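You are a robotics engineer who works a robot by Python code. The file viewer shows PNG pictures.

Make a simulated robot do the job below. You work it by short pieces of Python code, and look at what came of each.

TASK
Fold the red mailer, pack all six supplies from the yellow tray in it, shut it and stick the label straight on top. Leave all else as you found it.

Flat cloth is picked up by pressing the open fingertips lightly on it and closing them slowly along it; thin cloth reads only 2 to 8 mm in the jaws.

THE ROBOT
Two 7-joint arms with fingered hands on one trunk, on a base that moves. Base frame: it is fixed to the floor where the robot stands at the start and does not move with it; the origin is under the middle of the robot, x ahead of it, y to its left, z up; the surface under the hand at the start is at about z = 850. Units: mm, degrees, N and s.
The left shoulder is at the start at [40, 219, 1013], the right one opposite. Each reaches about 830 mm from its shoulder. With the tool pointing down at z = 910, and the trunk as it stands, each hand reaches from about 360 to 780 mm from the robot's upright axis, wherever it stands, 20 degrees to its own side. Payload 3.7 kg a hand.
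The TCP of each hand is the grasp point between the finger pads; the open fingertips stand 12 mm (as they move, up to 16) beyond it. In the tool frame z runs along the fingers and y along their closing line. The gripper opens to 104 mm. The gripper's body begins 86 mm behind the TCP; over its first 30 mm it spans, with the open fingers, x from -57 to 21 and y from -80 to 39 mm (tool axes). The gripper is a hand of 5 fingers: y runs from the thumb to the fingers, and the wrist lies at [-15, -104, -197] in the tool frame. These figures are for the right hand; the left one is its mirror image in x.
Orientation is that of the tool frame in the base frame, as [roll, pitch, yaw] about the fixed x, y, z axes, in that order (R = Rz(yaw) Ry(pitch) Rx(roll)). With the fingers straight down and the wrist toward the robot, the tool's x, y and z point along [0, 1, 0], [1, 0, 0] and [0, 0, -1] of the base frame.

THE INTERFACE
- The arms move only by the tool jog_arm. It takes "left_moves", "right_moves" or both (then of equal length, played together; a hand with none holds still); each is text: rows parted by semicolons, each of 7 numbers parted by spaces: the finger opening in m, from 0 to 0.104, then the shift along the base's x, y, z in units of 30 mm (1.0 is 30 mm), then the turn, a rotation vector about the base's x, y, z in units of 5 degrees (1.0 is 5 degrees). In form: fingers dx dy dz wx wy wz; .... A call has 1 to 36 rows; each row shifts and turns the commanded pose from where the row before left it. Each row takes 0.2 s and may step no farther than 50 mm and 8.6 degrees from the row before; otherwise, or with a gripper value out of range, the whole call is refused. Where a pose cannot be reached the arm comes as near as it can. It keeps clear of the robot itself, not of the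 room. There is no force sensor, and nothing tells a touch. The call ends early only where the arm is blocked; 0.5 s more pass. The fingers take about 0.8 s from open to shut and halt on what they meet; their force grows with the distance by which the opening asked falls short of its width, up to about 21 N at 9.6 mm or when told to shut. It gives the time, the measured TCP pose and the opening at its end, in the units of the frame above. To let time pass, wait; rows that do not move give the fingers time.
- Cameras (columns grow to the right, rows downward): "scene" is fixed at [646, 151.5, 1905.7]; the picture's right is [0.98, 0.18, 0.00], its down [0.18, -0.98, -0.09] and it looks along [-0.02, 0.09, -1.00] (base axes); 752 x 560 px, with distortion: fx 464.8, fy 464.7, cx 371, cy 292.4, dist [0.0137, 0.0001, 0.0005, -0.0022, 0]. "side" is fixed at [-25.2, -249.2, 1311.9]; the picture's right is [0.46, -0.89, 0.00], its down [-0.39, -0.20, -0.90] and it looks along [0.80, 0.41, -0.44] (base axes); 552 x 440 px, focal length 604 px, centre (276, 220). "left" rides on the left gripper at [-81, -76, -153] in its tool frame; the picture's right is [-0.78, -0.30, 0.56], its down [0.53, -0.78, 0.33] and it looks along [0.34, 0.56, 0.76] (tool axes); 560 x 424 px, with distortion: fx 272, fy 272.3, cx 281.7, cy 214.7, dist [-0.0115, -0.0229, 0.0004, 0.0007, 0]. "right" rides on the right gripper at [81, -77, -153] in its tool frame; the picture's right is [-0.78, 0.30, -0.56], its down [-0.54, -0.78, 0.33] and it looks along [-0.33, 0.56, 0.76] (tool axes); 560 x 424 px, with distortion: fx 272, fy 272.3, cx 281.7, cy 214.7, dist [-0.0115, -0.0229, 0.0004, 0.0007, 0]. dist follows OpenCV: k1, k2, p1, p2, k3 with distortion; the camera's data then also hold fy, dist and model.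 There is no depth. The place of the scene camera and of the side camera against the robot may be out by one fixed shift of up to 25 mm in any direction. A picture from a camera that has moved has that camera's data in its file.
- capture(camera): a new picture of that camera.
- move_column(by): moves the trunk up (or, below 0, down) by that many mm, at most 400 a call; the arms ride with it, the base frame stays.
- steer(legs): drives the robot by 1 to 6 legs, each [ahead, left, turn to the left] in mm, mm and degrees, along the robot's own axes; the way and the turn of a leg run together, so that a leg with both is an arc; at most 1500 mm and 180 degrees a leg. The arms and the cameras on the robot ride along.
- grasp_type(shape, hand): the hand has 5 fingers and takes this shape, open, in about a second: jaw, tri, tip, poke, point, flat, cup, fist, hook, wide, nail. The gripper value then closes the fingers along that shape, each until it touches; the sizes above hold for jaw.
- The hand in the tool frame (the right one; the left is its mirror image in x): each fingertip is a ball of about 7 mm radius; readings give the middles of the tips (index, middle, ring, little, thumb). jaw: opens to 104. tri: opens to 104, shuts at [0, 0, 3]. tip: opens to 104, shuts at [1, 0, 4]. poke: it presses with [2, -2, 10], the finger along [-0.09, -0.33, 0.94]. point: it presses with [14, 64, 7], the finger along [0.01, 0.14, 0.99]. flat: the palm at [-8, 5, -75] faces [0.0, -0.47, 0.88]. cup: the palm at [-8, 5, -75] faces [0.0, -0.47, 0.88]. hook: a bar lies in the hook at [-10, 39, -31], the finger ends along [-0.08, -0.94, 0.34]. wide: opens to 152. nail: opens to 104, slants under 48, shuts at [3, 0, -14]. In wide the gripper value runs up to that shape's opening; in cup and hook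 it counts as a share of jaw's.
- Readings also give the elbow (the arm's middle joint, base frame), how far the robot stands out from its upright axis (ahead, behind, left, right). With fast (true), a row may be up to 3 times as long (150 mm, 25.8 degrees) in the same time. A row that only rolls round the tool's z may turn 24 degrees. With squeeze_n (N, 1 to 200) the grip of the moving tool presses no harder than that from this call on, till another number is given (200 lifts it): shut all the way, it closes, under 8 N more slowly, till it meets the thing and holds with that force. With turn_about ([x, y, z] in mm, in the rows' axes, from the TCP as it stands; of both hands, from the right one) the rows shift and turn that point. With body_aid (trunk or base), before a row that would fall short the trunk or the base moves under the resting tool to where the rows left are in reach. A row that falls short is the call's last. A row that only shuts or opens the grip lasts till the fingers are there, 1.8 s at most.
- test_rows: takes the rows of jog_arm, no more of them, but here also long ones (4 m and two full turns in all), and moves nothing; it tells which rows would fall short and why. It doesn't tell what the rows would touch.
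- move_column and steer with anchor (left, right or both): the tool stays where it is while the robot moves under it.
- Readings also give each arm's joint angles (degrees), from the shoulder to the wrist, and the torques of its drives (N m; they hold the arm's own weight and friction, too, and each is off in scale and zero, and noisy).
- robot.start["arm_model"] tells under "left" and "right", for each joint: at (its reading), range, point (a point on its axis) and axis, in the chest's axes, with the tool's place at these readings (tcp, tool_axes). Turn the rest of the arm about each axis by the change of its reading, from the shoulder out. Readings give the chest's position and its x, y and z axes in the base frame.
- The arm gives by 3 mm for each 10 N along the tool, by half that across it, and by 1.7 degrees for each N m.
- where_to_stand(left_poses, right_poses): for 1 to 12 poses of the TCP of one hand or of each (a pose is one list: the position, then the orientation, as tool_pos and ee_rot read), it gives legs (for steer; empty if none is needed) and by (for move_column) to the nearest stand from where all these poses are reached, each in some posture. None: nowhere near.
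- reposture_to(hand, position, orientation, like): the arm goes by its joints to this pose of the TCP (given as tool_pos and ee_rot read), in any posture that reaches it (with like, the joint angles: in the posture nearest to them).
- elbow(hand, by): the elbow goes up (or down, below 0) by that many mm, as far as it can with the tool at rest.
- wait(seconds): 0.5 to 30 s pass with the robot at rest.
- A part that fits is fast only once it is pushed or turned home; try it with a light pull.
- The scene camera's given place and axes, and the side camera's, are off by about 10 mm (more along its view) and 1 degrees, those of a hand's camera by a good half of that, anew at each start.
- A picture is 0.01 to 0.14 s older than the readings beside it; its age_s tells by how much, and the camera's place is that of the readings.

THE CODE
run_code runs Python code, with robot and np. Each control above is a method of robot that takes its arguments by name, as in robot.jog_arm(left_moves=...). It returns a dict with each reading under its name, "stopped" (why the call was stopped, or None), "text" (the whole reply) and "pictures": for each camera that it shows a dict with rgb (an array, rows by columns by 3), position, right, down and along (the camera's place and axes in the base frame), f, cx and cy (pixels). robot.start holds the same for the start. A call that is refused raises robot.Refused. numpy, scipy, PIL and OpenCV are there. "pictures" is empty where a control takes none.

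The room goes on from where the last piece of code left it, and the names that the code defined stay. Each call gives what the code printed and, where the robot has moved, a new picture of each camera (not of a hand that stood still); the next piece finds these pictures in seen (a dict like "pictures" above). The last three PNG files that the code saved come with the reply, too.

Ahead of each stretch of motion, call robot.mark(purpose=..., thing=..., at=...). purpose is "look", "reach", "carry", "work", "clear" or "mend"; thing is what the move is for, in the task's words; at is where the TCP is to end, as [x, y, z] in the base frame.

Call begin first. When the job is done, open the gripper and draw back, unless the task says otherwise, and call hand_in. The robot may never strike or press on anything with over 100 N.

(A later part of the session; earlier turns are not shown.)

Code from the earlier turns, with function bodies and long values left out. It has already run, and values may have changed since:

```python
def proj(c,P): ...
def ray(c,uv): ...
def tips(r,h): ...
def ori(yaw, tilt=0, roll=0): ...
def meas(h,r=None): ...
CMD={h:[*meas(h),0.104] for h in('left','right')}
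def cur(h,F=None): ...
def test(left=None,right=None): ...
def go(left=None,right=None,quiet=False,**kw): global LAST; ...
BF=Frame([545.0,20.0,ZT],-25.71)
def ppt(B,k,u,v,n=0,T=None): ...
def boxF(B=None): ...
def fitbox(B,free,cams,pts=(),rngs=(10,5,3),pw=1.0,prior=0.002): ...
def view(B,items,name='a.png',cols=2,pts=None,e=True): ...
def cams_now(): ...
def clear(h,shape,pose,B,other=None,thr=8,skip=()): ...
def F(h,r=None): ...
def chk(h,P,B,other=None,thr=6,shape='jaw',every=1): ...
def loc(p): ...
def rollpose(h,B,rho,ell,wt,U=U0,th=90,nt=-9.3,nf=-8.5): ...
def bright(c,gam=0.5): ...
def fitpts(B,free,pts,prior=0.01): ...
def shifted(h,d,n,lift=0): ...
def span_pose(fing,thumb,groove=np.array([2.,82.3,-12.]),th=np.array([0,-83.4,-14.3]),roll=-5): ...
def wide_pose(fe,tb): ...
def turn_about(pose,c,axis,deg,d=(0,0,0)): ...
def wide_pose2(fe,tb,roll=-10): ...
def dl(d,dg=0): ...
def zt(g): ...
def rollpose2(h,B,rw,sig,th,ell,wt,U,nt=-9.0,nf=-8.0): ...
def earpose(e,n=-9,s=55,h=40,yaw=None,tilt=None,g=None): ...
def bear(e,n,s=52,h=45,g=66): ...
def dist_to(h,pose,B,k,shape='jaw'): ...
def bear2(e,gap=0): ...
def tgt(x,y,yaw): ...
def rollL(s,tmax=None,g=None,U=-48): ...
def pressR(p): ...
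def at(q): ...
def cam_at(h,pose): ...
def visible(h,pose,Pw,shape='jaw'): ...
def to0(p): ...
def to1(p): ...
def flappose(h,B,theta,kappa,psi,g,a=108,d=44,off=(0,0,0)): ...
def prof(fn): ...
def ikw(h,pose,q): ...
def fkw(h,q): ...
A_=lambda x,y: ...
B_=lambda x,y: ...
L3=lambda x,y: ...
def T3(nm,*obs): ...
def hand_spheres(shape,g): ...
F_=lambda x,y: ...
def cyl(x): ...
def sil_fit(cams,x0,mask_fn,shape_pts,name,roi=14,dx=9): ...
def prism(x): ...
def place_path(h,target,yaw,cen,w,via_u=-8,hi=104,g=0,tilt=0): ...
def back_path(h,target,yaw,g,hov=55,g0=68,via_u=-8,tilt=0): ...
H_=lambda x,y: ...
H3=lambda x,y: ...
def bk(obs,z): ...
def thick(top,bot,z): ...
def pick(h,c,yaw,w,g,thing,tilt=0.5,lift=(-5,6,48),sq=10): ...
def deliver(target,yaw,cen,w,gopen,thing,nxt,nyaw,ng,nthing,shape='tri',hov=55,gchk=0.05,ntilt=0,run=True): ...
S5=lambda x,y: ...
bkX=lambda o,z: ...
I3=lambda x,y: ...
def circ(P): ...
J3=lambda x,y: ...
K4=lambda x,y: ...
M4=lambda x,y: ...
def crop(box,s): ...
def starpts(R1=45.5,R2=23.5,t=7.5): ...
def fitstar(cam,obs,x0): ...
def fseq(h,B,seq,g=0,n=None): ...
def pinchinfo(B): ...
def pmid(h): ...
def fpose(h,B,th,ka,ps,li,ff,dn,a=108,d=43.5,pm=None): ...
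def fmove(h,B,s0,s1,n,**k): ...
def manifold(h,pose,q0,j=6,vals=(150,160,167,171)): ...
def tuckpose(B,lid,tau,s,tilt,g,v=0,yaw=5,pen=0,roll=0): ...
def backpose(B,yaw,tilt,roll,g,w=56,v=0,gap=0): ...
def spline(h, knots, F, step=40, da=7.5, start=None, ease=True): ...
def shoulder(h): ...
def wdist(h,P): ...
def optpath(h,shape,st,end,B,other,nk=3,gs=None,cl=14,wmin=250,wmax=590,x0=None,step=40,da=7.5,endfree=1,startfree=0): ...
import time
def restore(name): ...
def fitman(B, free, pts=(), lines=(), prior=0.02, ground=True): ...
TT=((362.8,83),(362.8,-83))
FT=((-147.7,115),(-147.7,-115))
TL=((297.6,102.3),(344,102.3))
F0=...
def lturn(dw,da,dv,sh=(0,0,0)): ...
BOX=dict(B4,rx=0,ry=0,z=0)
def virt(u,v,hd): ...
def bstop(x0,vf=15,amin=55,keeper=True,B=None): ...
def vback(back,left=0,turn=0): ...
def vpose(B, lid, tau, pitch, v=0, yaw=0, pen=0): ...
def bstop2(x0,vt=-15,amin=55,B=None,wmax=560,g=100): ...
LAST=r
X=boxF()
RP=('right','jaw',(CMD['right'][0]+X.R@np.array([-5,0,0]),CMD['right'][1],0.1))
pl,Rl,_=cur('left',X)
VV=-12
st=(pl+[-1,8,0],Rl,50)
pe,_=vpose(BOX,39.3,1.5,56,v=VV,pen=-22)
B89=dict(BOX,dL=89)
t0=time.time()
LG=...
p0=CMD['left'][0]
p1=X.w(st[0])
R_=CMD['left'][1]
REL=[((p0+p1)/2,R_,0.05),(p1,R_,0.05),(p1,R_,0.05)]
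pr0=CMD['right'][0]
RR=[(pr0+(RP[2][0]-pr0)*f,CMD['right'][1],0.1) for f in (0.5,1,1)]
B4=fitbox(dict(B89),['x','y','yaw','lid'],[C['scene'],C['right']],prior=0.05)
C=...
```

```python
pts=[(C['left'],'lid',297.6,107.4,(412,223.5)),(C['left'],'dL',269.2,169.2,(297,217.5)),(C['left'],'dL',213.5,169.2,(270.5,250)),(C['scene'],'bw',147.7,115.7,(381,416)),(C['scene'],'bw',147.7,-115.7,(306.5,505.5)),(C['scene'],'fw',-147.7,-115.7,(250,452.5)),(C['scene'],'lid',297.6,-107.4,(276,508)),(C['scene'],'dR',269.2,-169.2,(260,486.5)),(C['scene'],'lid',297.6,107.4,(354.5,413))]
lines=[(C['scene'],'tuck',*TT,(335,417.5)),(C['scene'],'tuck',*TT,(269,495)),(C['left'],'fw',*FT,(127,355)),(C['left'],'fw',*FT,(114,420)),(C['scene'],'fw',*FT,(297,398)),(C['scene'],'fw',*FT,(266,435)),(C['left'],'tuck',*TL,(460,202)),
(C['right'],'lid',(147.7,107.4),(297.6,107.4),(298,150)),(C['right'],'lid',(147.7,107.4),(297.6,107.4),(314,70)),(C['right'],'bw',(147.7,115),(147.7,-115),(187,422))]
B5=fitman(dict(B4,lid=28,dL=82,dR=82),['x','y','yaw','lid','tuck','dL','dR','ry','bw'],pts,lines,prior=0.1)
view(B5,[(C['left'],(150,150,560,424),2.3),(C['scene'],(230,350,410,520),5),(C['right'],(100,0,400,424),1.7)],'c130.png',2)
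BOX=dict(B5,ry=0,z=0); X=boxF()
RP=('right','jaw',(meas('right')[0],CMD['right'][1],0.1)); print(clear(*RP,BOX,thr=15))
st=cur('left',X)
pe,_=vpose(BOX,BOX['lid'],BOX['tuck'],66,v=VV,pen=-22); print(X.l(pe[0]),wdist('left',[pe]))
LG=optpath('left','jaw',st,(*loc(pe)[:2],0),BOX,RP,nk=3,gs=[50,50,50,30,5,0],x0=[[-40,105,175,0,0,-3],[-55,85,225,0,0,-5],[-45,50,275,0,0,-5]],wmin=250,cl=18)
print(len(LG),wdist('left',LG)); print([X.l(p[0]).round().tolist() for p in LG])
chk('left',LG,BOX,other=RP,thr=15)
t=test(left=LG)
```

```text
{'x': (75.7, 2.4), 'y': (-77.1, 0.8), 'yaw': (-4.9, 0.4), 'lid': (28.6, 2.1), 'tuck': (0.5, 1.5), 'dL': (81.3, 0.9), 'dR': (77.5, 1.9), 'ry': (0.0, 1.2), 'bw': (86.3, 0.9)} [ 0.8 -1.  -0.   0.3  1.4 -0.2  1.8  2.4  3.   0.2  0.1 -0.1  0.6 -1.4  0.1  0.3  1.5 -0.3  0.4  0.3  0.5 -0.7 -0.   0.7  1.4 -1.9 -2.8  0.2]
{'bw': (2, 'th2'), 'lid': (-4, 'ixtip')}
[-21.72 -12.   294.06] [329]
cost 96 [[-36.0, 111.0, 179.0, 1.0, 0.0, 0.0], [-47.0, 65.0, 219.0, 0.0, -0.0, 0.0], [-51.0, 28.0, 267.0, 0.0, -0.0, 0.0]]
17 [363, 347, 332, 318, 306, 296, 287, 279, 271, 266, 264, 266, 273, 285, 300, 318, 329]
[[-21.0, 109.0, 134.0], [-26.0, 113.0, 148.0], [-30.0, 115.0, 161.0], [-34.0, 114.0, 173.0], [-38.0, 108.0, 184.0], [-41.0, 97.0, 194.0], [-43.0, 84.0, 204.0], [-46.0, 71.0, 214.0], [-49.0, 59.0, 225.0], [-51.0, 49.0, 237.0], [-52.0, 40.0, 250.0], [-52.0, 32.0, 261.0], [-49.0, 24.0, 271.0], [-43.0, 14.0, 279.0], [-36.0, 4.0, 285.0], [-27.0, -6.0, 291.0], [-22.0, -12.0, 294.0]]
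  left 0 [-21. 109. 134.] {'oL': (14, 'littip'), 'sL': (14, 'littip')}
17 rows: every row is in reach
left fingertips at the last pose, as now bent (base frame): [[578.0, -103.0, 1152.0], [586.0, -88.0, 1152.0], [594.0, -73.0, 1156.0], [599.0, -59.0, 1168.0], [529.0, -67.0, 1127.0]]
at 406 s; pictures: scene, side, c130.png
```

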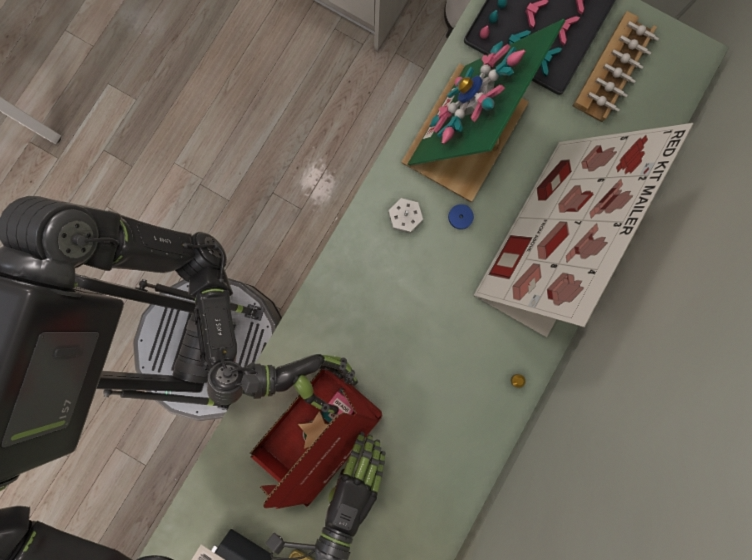

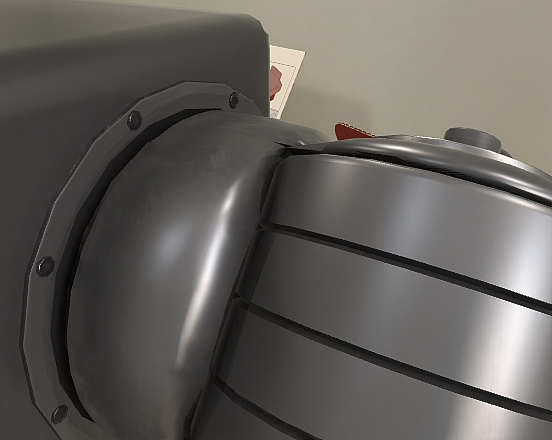

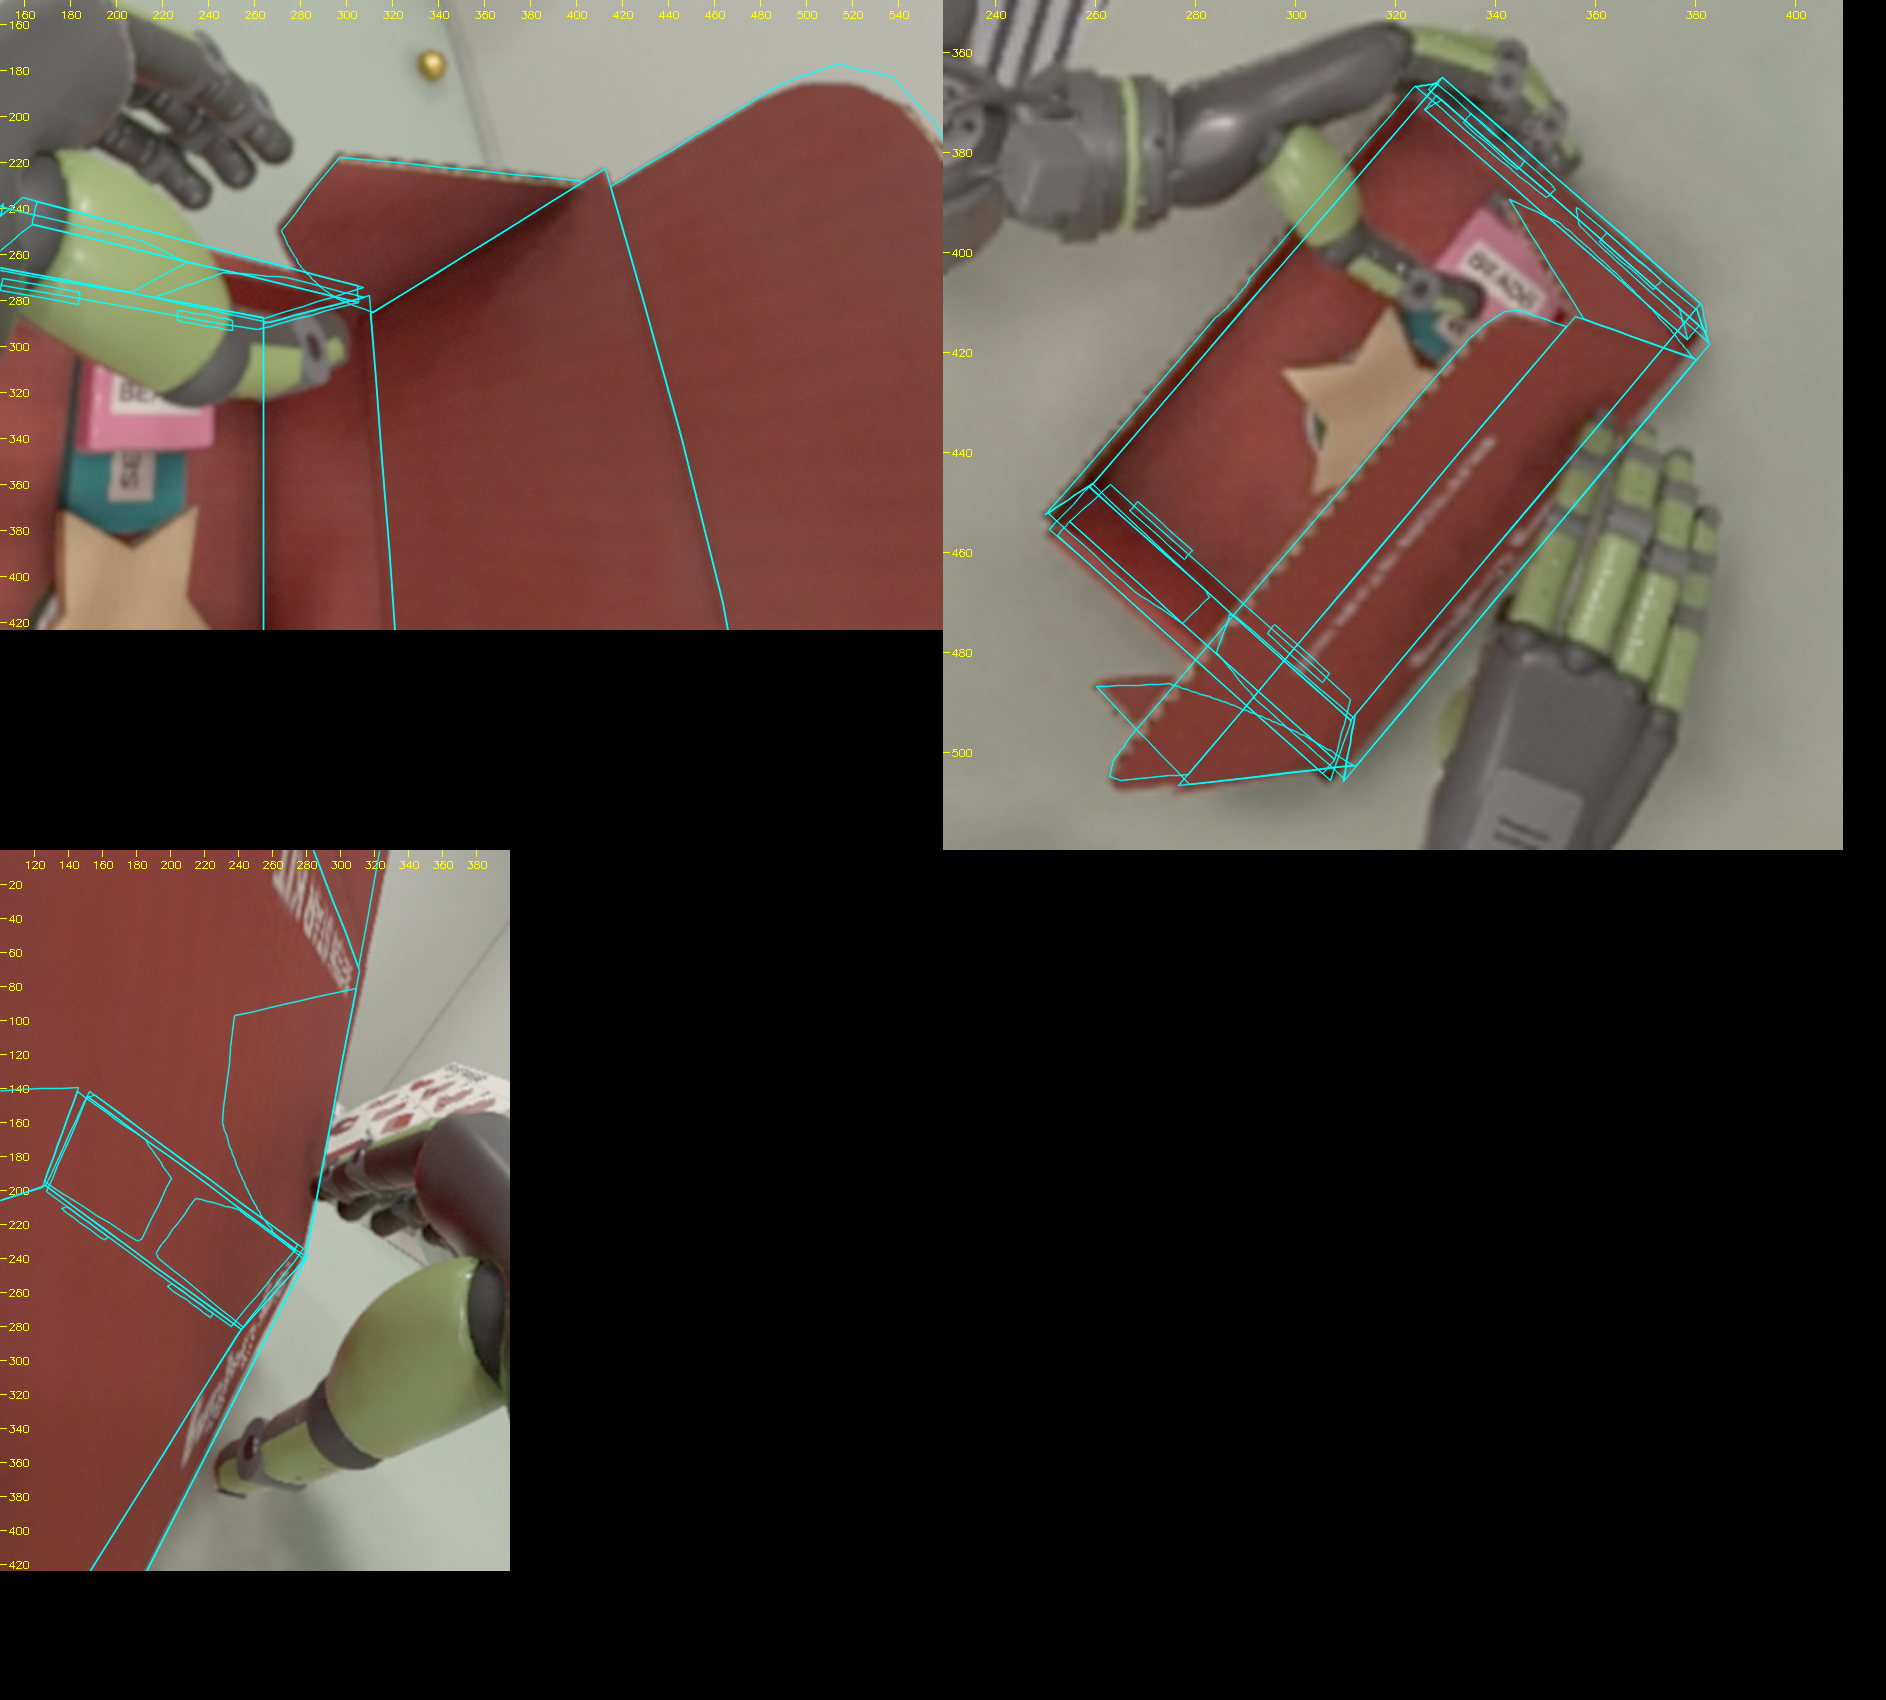

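```python
robot.mark(purpose='reach',thing='tuck flap of the red mailer',at=[float(v) for v in LG[-1][0]])
go(left=LG); print(BF.l(LAST['left_elbow']),{h:F(h) for h in F0},LAST['left_fingertips'])
C=cams_now()
view(BOX,[(C['left'],(150,120,560,424),2.6),(C['scene'],(200,350,410,540),4),(C['right'],(100,0,400,424),1.4)],'c131.png',2)
```

```text
t 409.7
left tcp [ 52.6 -88.1 293.1] err [-0.4 -0.9 -1. ] [-0.1  0.  -0.2] g 0.0 q [ 72.  19. -58. 123.  31. -91.  56.]
right tcp [157.8 -62.2  94.1] err [ 1.3 -2.   0.8] [0.3 0.2 0.2] g 95.6 q [ 55.  22. -48.  53. 119. -67. -77.]
[-195.36  186.29  286.  ] {'left': array([ 2.1, -1. , -0.2]), 'right': array([-3.3, -1.6, -1.3])} [[-5.8, 3.7, 3.2], [10.7, 3.2, 3.6], [27.9, 3.0, 0.6], [43.4, 4.8, -11.2], [1.3, -5.0, 2.9]]
at 410 s; pictures: scene, left, side
```

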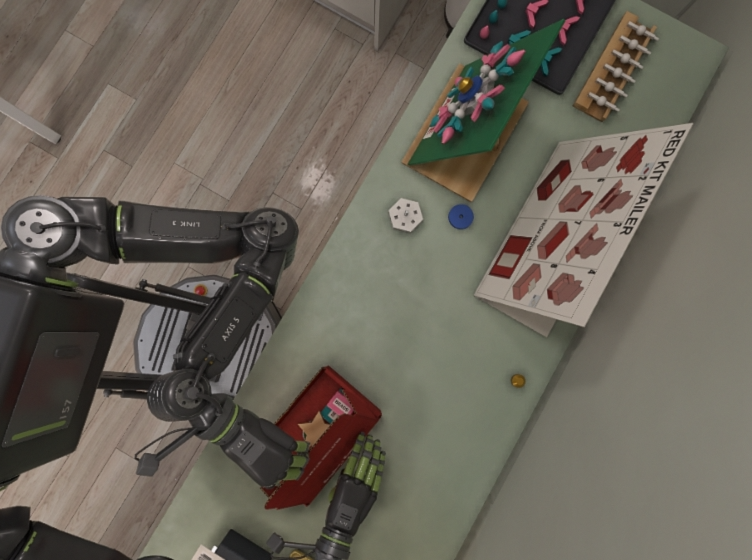

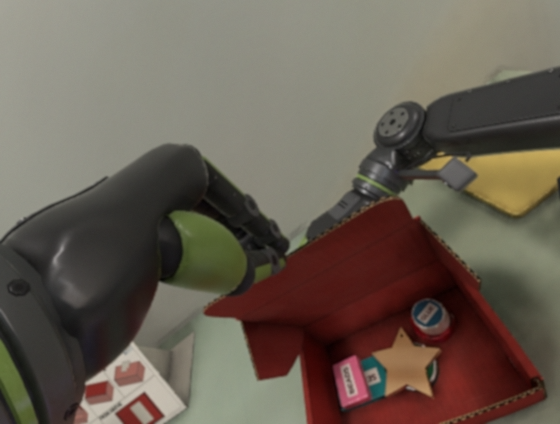

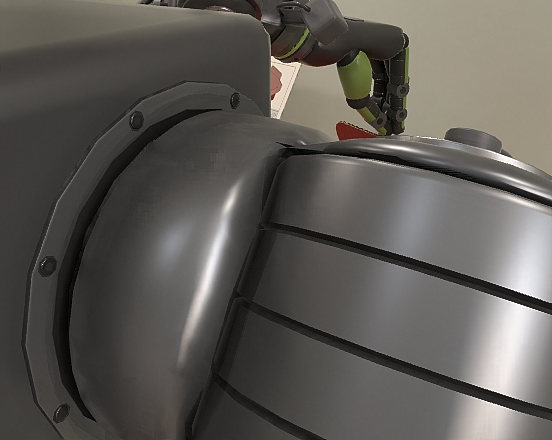

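```python
view(None,[(C['left'],(190,170,430,330),4.2),(C['left'],(380,180,560,330),5),(C['side'],(320,90,420,150),8)],'c131.png',2)
view(BOX,[(C['left'],(190,170,560,424),3.4),(C['side'],(320,90,420,150),6)],'c132.png',2)
for t in tips(LAST,'left')[[0,1,4]]: print(np.round(proj(C['left'],t),1),np.round(proj(C['side'],t),1))
```

```text
[279.5 242.9] [395.7 125.2]
[262.  254.9] [384.5 121.7]
[274.9 258.5] [384.5 127.8]
at 410 s; pictures: none, as the robot has not moved
```

View /workdir/runs/start0/c131.png

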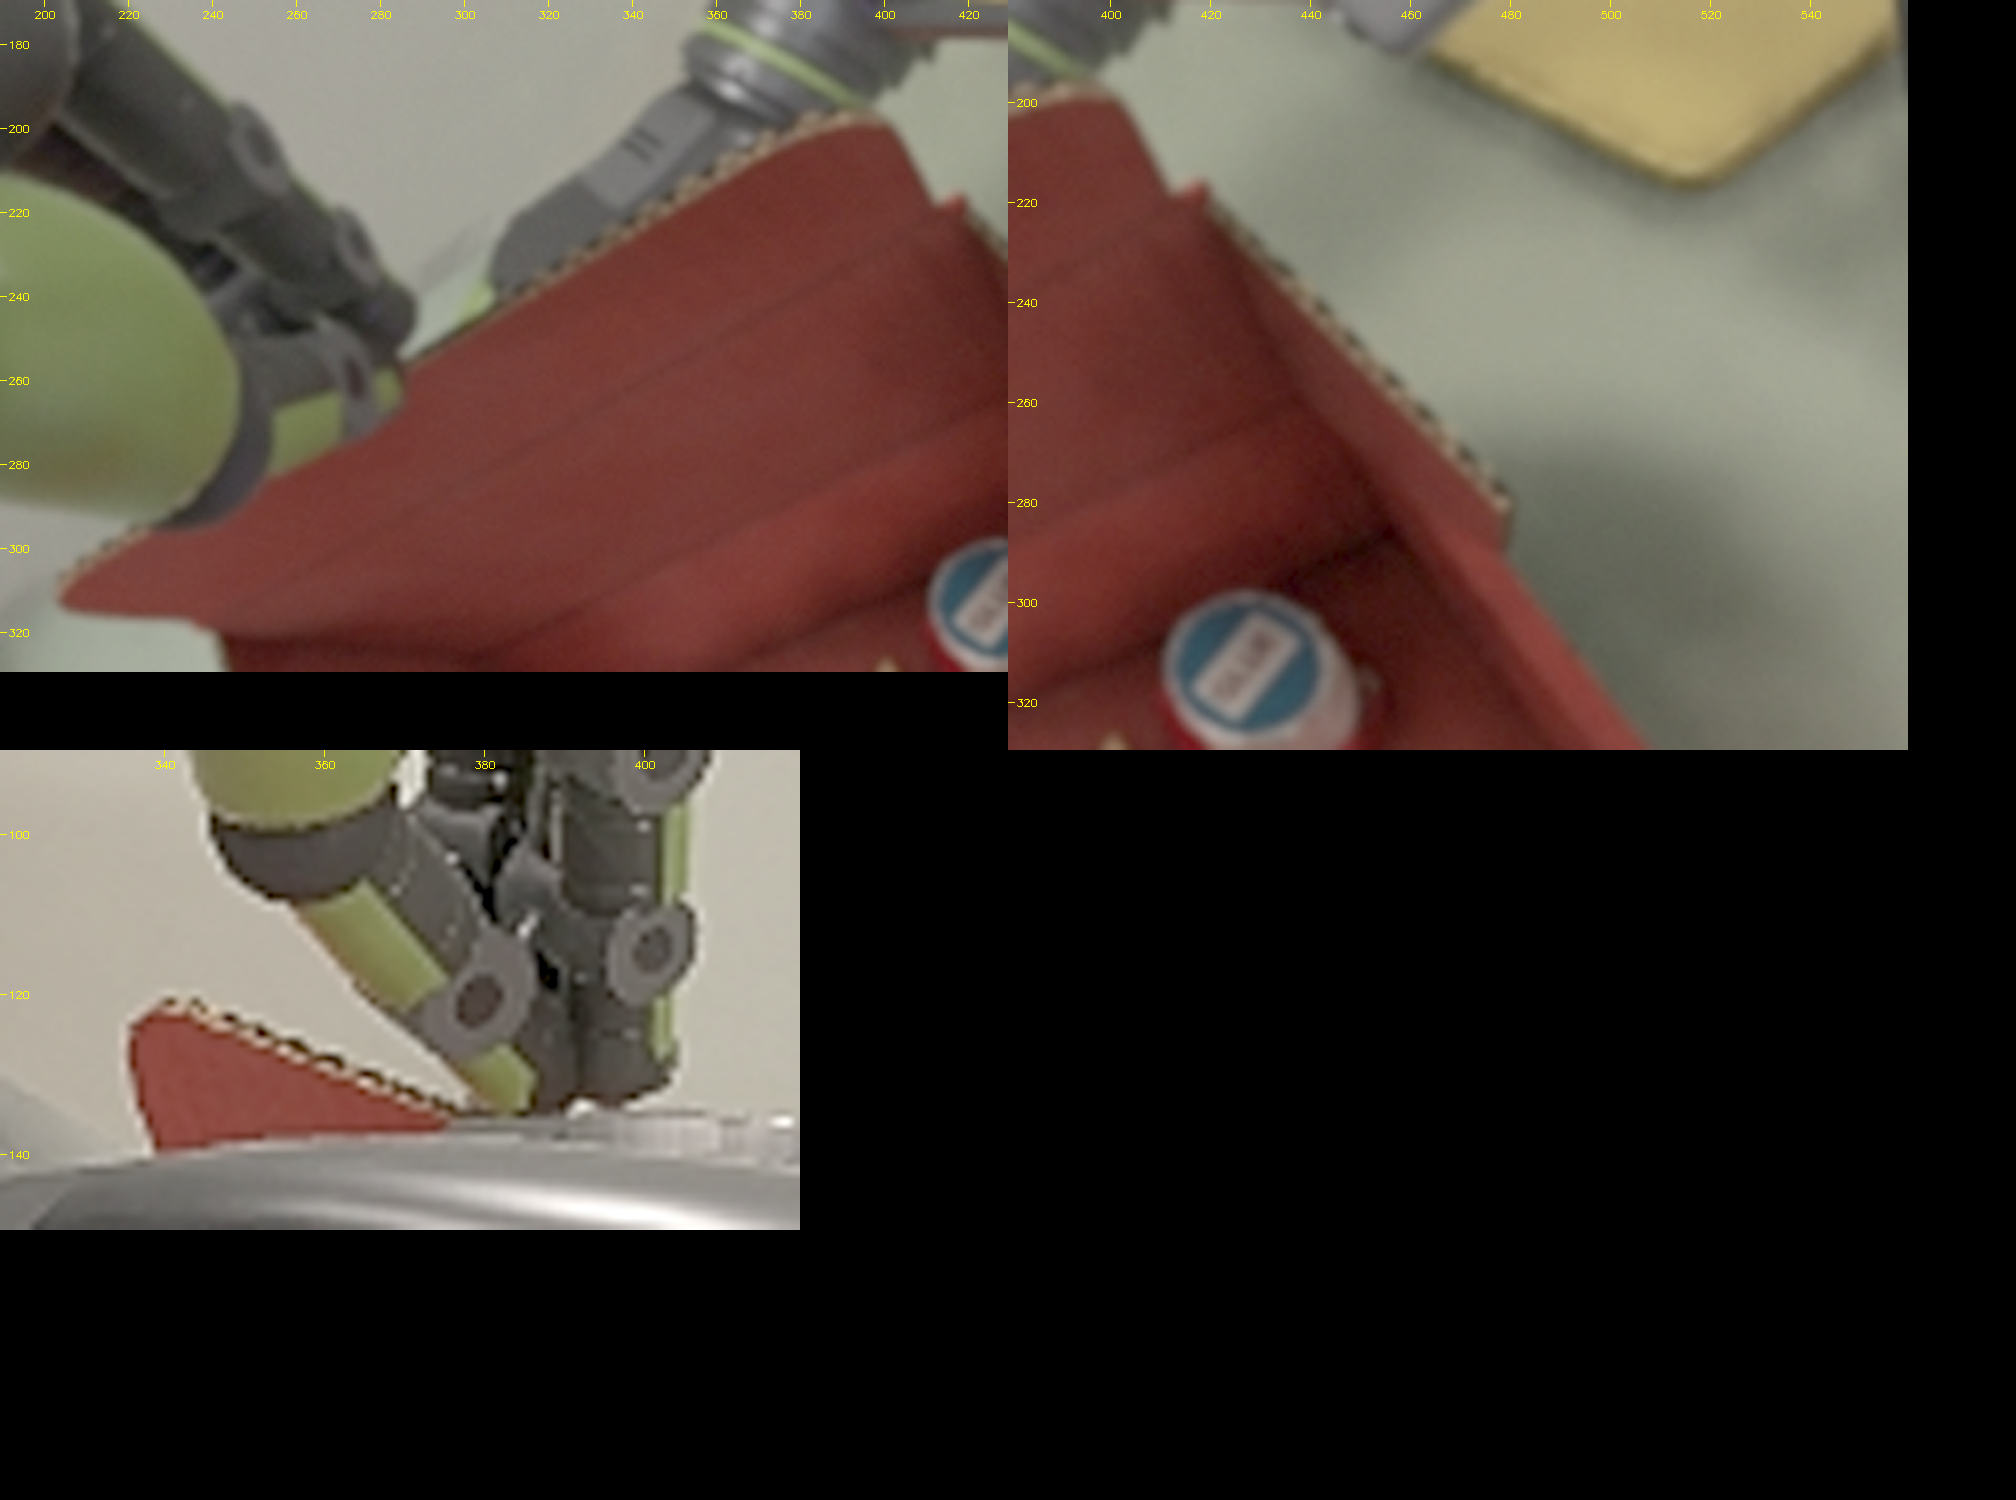

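View /workdir/runs/start0/c132.png

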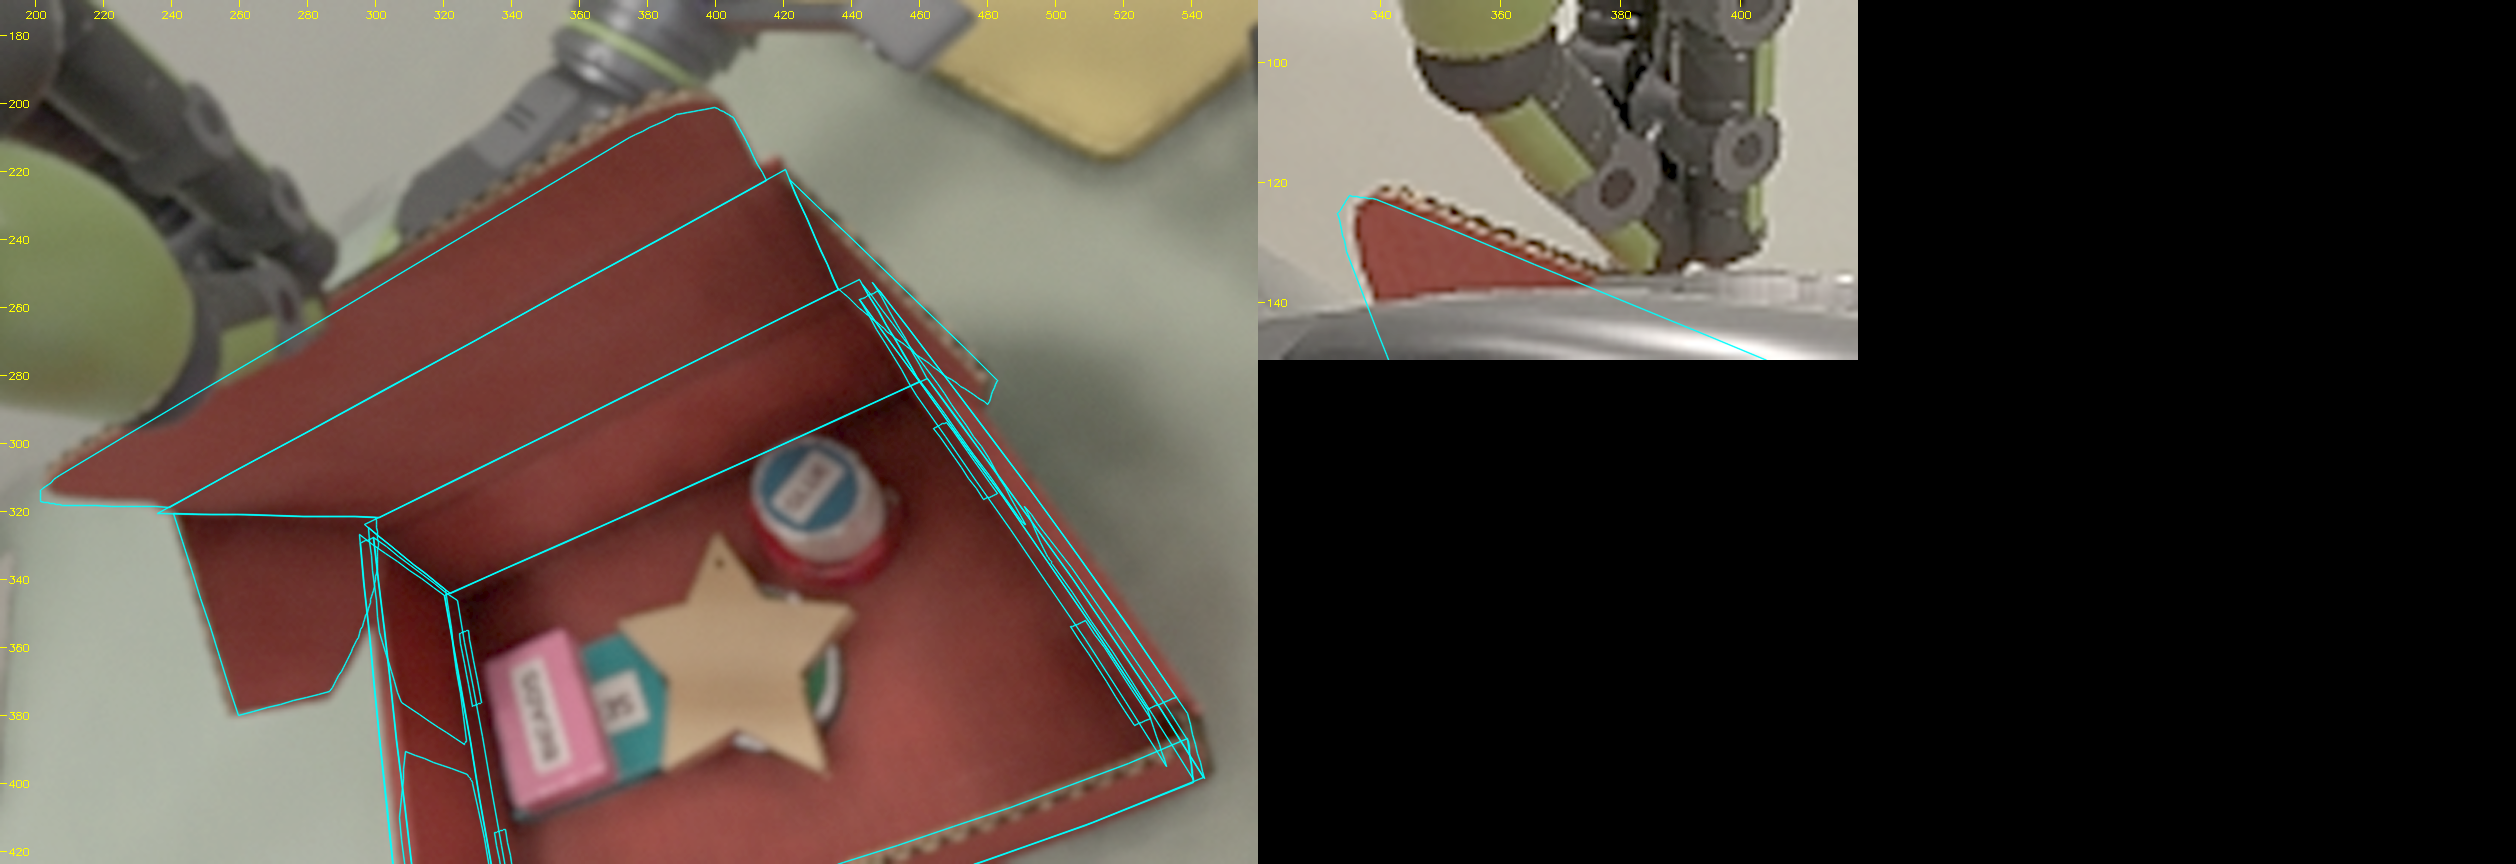

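```python
pts=[(C['left'],'lid',297.6,-107.4,(418,216)),(C['left'],'lid',297.6,107.4,(236,319)),(C['left'],'dR',269.2,-169.2,(479,281)),(C['left'],'dL',269.2,169.2,(258,380)),(C['left'],'fw',-147.7,-115.7,(541,390)),(C['scene'],'bw',147.7,115.7,(381,416)),(C['scene'],'bw',147.7,-115.7,(306.5,505.5)),(C['scene'],'lid',297.6,-107.4,(276,508)),(C['scene'],'fw',-147.7,115.7,(325,367))]
lines=[(C['left'],'tuck',*TT,(305,243.3)),(C['left'],'tuck',*TT,(360,210.5)),(C['left'],'tuck',*TT,(215,299.5)),(C['side'],'tuck',*TT,(350,124.5)),(C['side'],'tuck',*TT,(372,133.3)),(C['scene'],'tuck',*TT,(269,495)),(C['left'],'fw',*FT,(480,411)),
(C['right'],'lid',(147.7,107.4),(297.6,107.4),(297,150)),(C['right'],'lid',(147.7,107.4),(297.6,107.4),(313,70)),(C['right'],'bw',(147.7,115),(147.7,-115),(186,422))]
B5=fitman(dict(BOX),['x','y','yaw','lid','tuck','dL','dR','fw'],pts,lines,prior=0.1)
p,R=meas('left')
for B_ in (BOX,B5): print('edge in tool',(R.T@(ppt(B_,'tuck',362.8,VV,0)-p)).round(1))
def edge_in_tool(cam,pxs,z,bias=(1.7,2.0)):
    p,R=meas('left'); o=[]
    for q in pxs:
        d=ray(cam,np.array(q,float)-bias); d=np.array(d[1] if isinstance(d,tuple) else d).ravel(); c0=R.T@(np.array(cam['position'])-p); d=R.T@d; o.append((c0+d*(z-c0[2])/d[2]).round(1))
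    return np.array(o)
for z in (26,30,34): print(z,edge_in_tool(C['left'],[(305,243.3),(360,210.5),(215,299.5)],z).tolist())
```

```text
{'x': (74.9, 0.5), 'y': (-77.4, 0.6), 'yaw': (-4.5, 0.2), 'lid': (27.6, 0.3), 'tuck': (-0.7, 0.8), 'dL': (80.1, 1.4), 'dR': (80.3, 0.9), 'fw': (84.5, 0.7)} [ 1.   0.9 -0.5  0.1 -0.2 -0.3 -0.1 -0.8 -0.2 -2.1  1.3  1.9  3.   0.2  1.3 -0.1 -2.3 -0.7  1.1  0.5 -0.2 -0.7 -0.7 -2.4  0.5 -0.4  0.2  0.5]
edge in tool [ 1.   0.7 29.3]
edge in tool [ 0.6  5.3 28.9]
26 [[-14.1, 7.0, 26.0], [-61.4, 6.5, 26.0], [83.7, 5.7, 26.0]]
30 [[-12.6, 9.1, 30.0], [-60.9, 8.6, 30.0], [87.4, 7.8, 30.0]]
34 [[-11.1, 11.2, 34.0], [-60.5, 10.7, 34.0], [91.2, 9.8, 34.0]]
at 410 s; pictures: none, as the robot has not moved
```

```python
BOX=dict(B5); X=boxF()
def vpose(B,lid,tau,pitch,v=0,yaw=0,pen=0,g=0):
    b=dict(B,lid=lid,tuck=tau); R=X.R@ori(yaw,90-pitch)
    kap=pitch-(90+(90-B['bw'])-lid-tau)
    e=ppt(b,'tuck',362.8,v,-1.5*min(max(kap,0)/30,1))
    return (e-R@np.array([0,-1.6,8.7-pen]),R,g/1000),b
SEQ=[(27.6,-0.7,68,-8),(27.6,0,69,1.5),(29.5,3,70,2.5),(32,9,70,3),(34.5,16,69,3.5),(37,23,67,4),(39.5,30,65,4),(42,37,62,4)]
PV=[vpose(BOX,l,t_,pi,v=VV,pen=pe_) for l,t_,pi,pe_ in SEQ]
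P1=[p for p,b in PV]; print([X.l(p[0]).round().tolist() for p in P1],wdist('left',P1))
RP=('right','jaw',(meas('right')[0],CMD['right'][1],0.1))
if 'every row' in test(left=P1):
    F0={h:F(h) for h in F0}
    robot.mark(purpose='work',thing='tuck flap of the red mailer',at=[float(v) for v in P1[-1][0]])
    go(left=P1); print(BF.l(LAST['left_elbow']),{h:X.R.T@BF.R@(F(h)-F0[h]) for h in F0},LAST['left_fingertips'],LAST['right_fingertips'][4])
    C=cams_now()
    view(PV[-1][1],[(C['left'],(150,120,560,424),2.6),(C['scene'],(200,350,410,540),4),(C['right'],(0,0,400,424),1.6)],'c133.png',2)
```

```text
[[-10.0, -12.0, 285.0], [-7.0, -12.0, 276.0], [-15.0, -12.0, 270.0], [-29.0, -12.0, 262.0], [-42.0, -12.0, 252.0], [-54.0, -12.0, 239.0], [-65.0, -12.0, 226.0], [-75.0, -12.0, 212.0]] [345, 349, 343, 328, 311, 293, 277, 263]
8 rows: every row is in reach
left fingertips at the last pose, as now bent (base frame): [[508.0, -63.0, 1059.0], [516.0, -47.0, 1060.0], [525.0, -33.0, 1063.0], [528.0, -17.0, 1074.0], [505.0, -53.0, 1057.0]]
t 411.8
left tcp [ -1.2 -83.1 211.6] err [-0.6  0.3 -0.7] [0.1 0.1 0.1] g 0.0 q [ 58.  27. -68. 137.  12. -89.  62.]
right tcp [157.9 -62.   94.3] err [ 1.4 -1.9  1. ] [0.3 0.2 0.2] g 95.6 q [ 55.  22. -48.  53. 119. -67. -77.]
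[-248.28  206.54  222.4 ] {'left': array([-0.45,  0.57, -0.2 ]), 'right': array([ 0.32,  2.33, -0.9 ])} [[-6.4, 2.0, 3.6], [11.5, 4.6, 4.7], [28.3, 3.5, 0.1], [43.6, 4.4, -11.7], [2.6, 0.1, 0.6]] [-0.7, -57.6, 1.8]
at 412 s; pictures: scene, left, side
```

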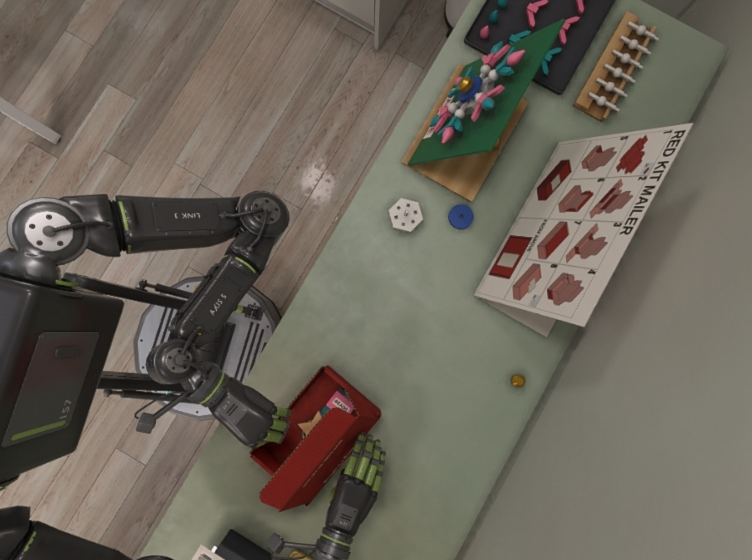

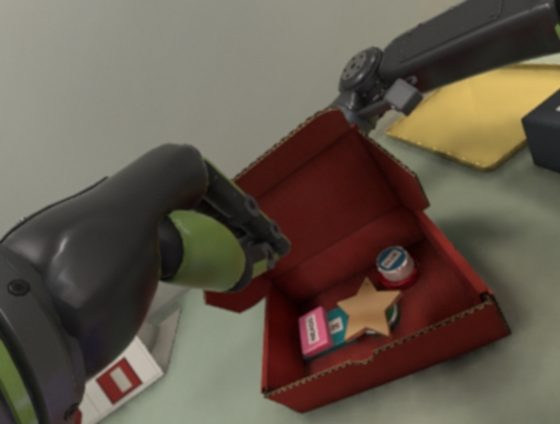

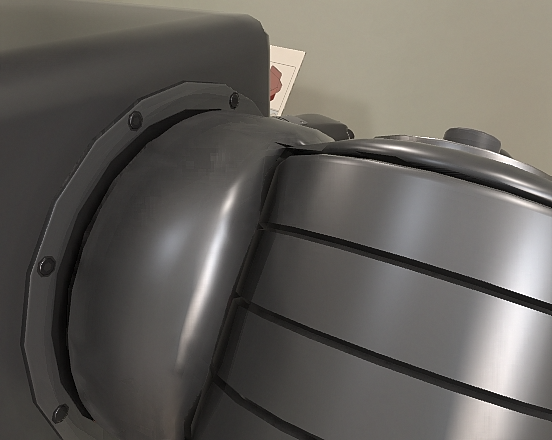

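```python
view(None,[(C['left'],(190,90,530,424),3.1),(C['scene'],(230,350,410,520),4.8)],'c134.png',2)
view(dict(BOX,tuck=15),[(C['left'],(190,90,530,424),3.1),(C['scene'],(230,350,410,520),4.8)],'c135.png',2)
```

```text
at 412 s; pictures: none, as the robot has not moved
```

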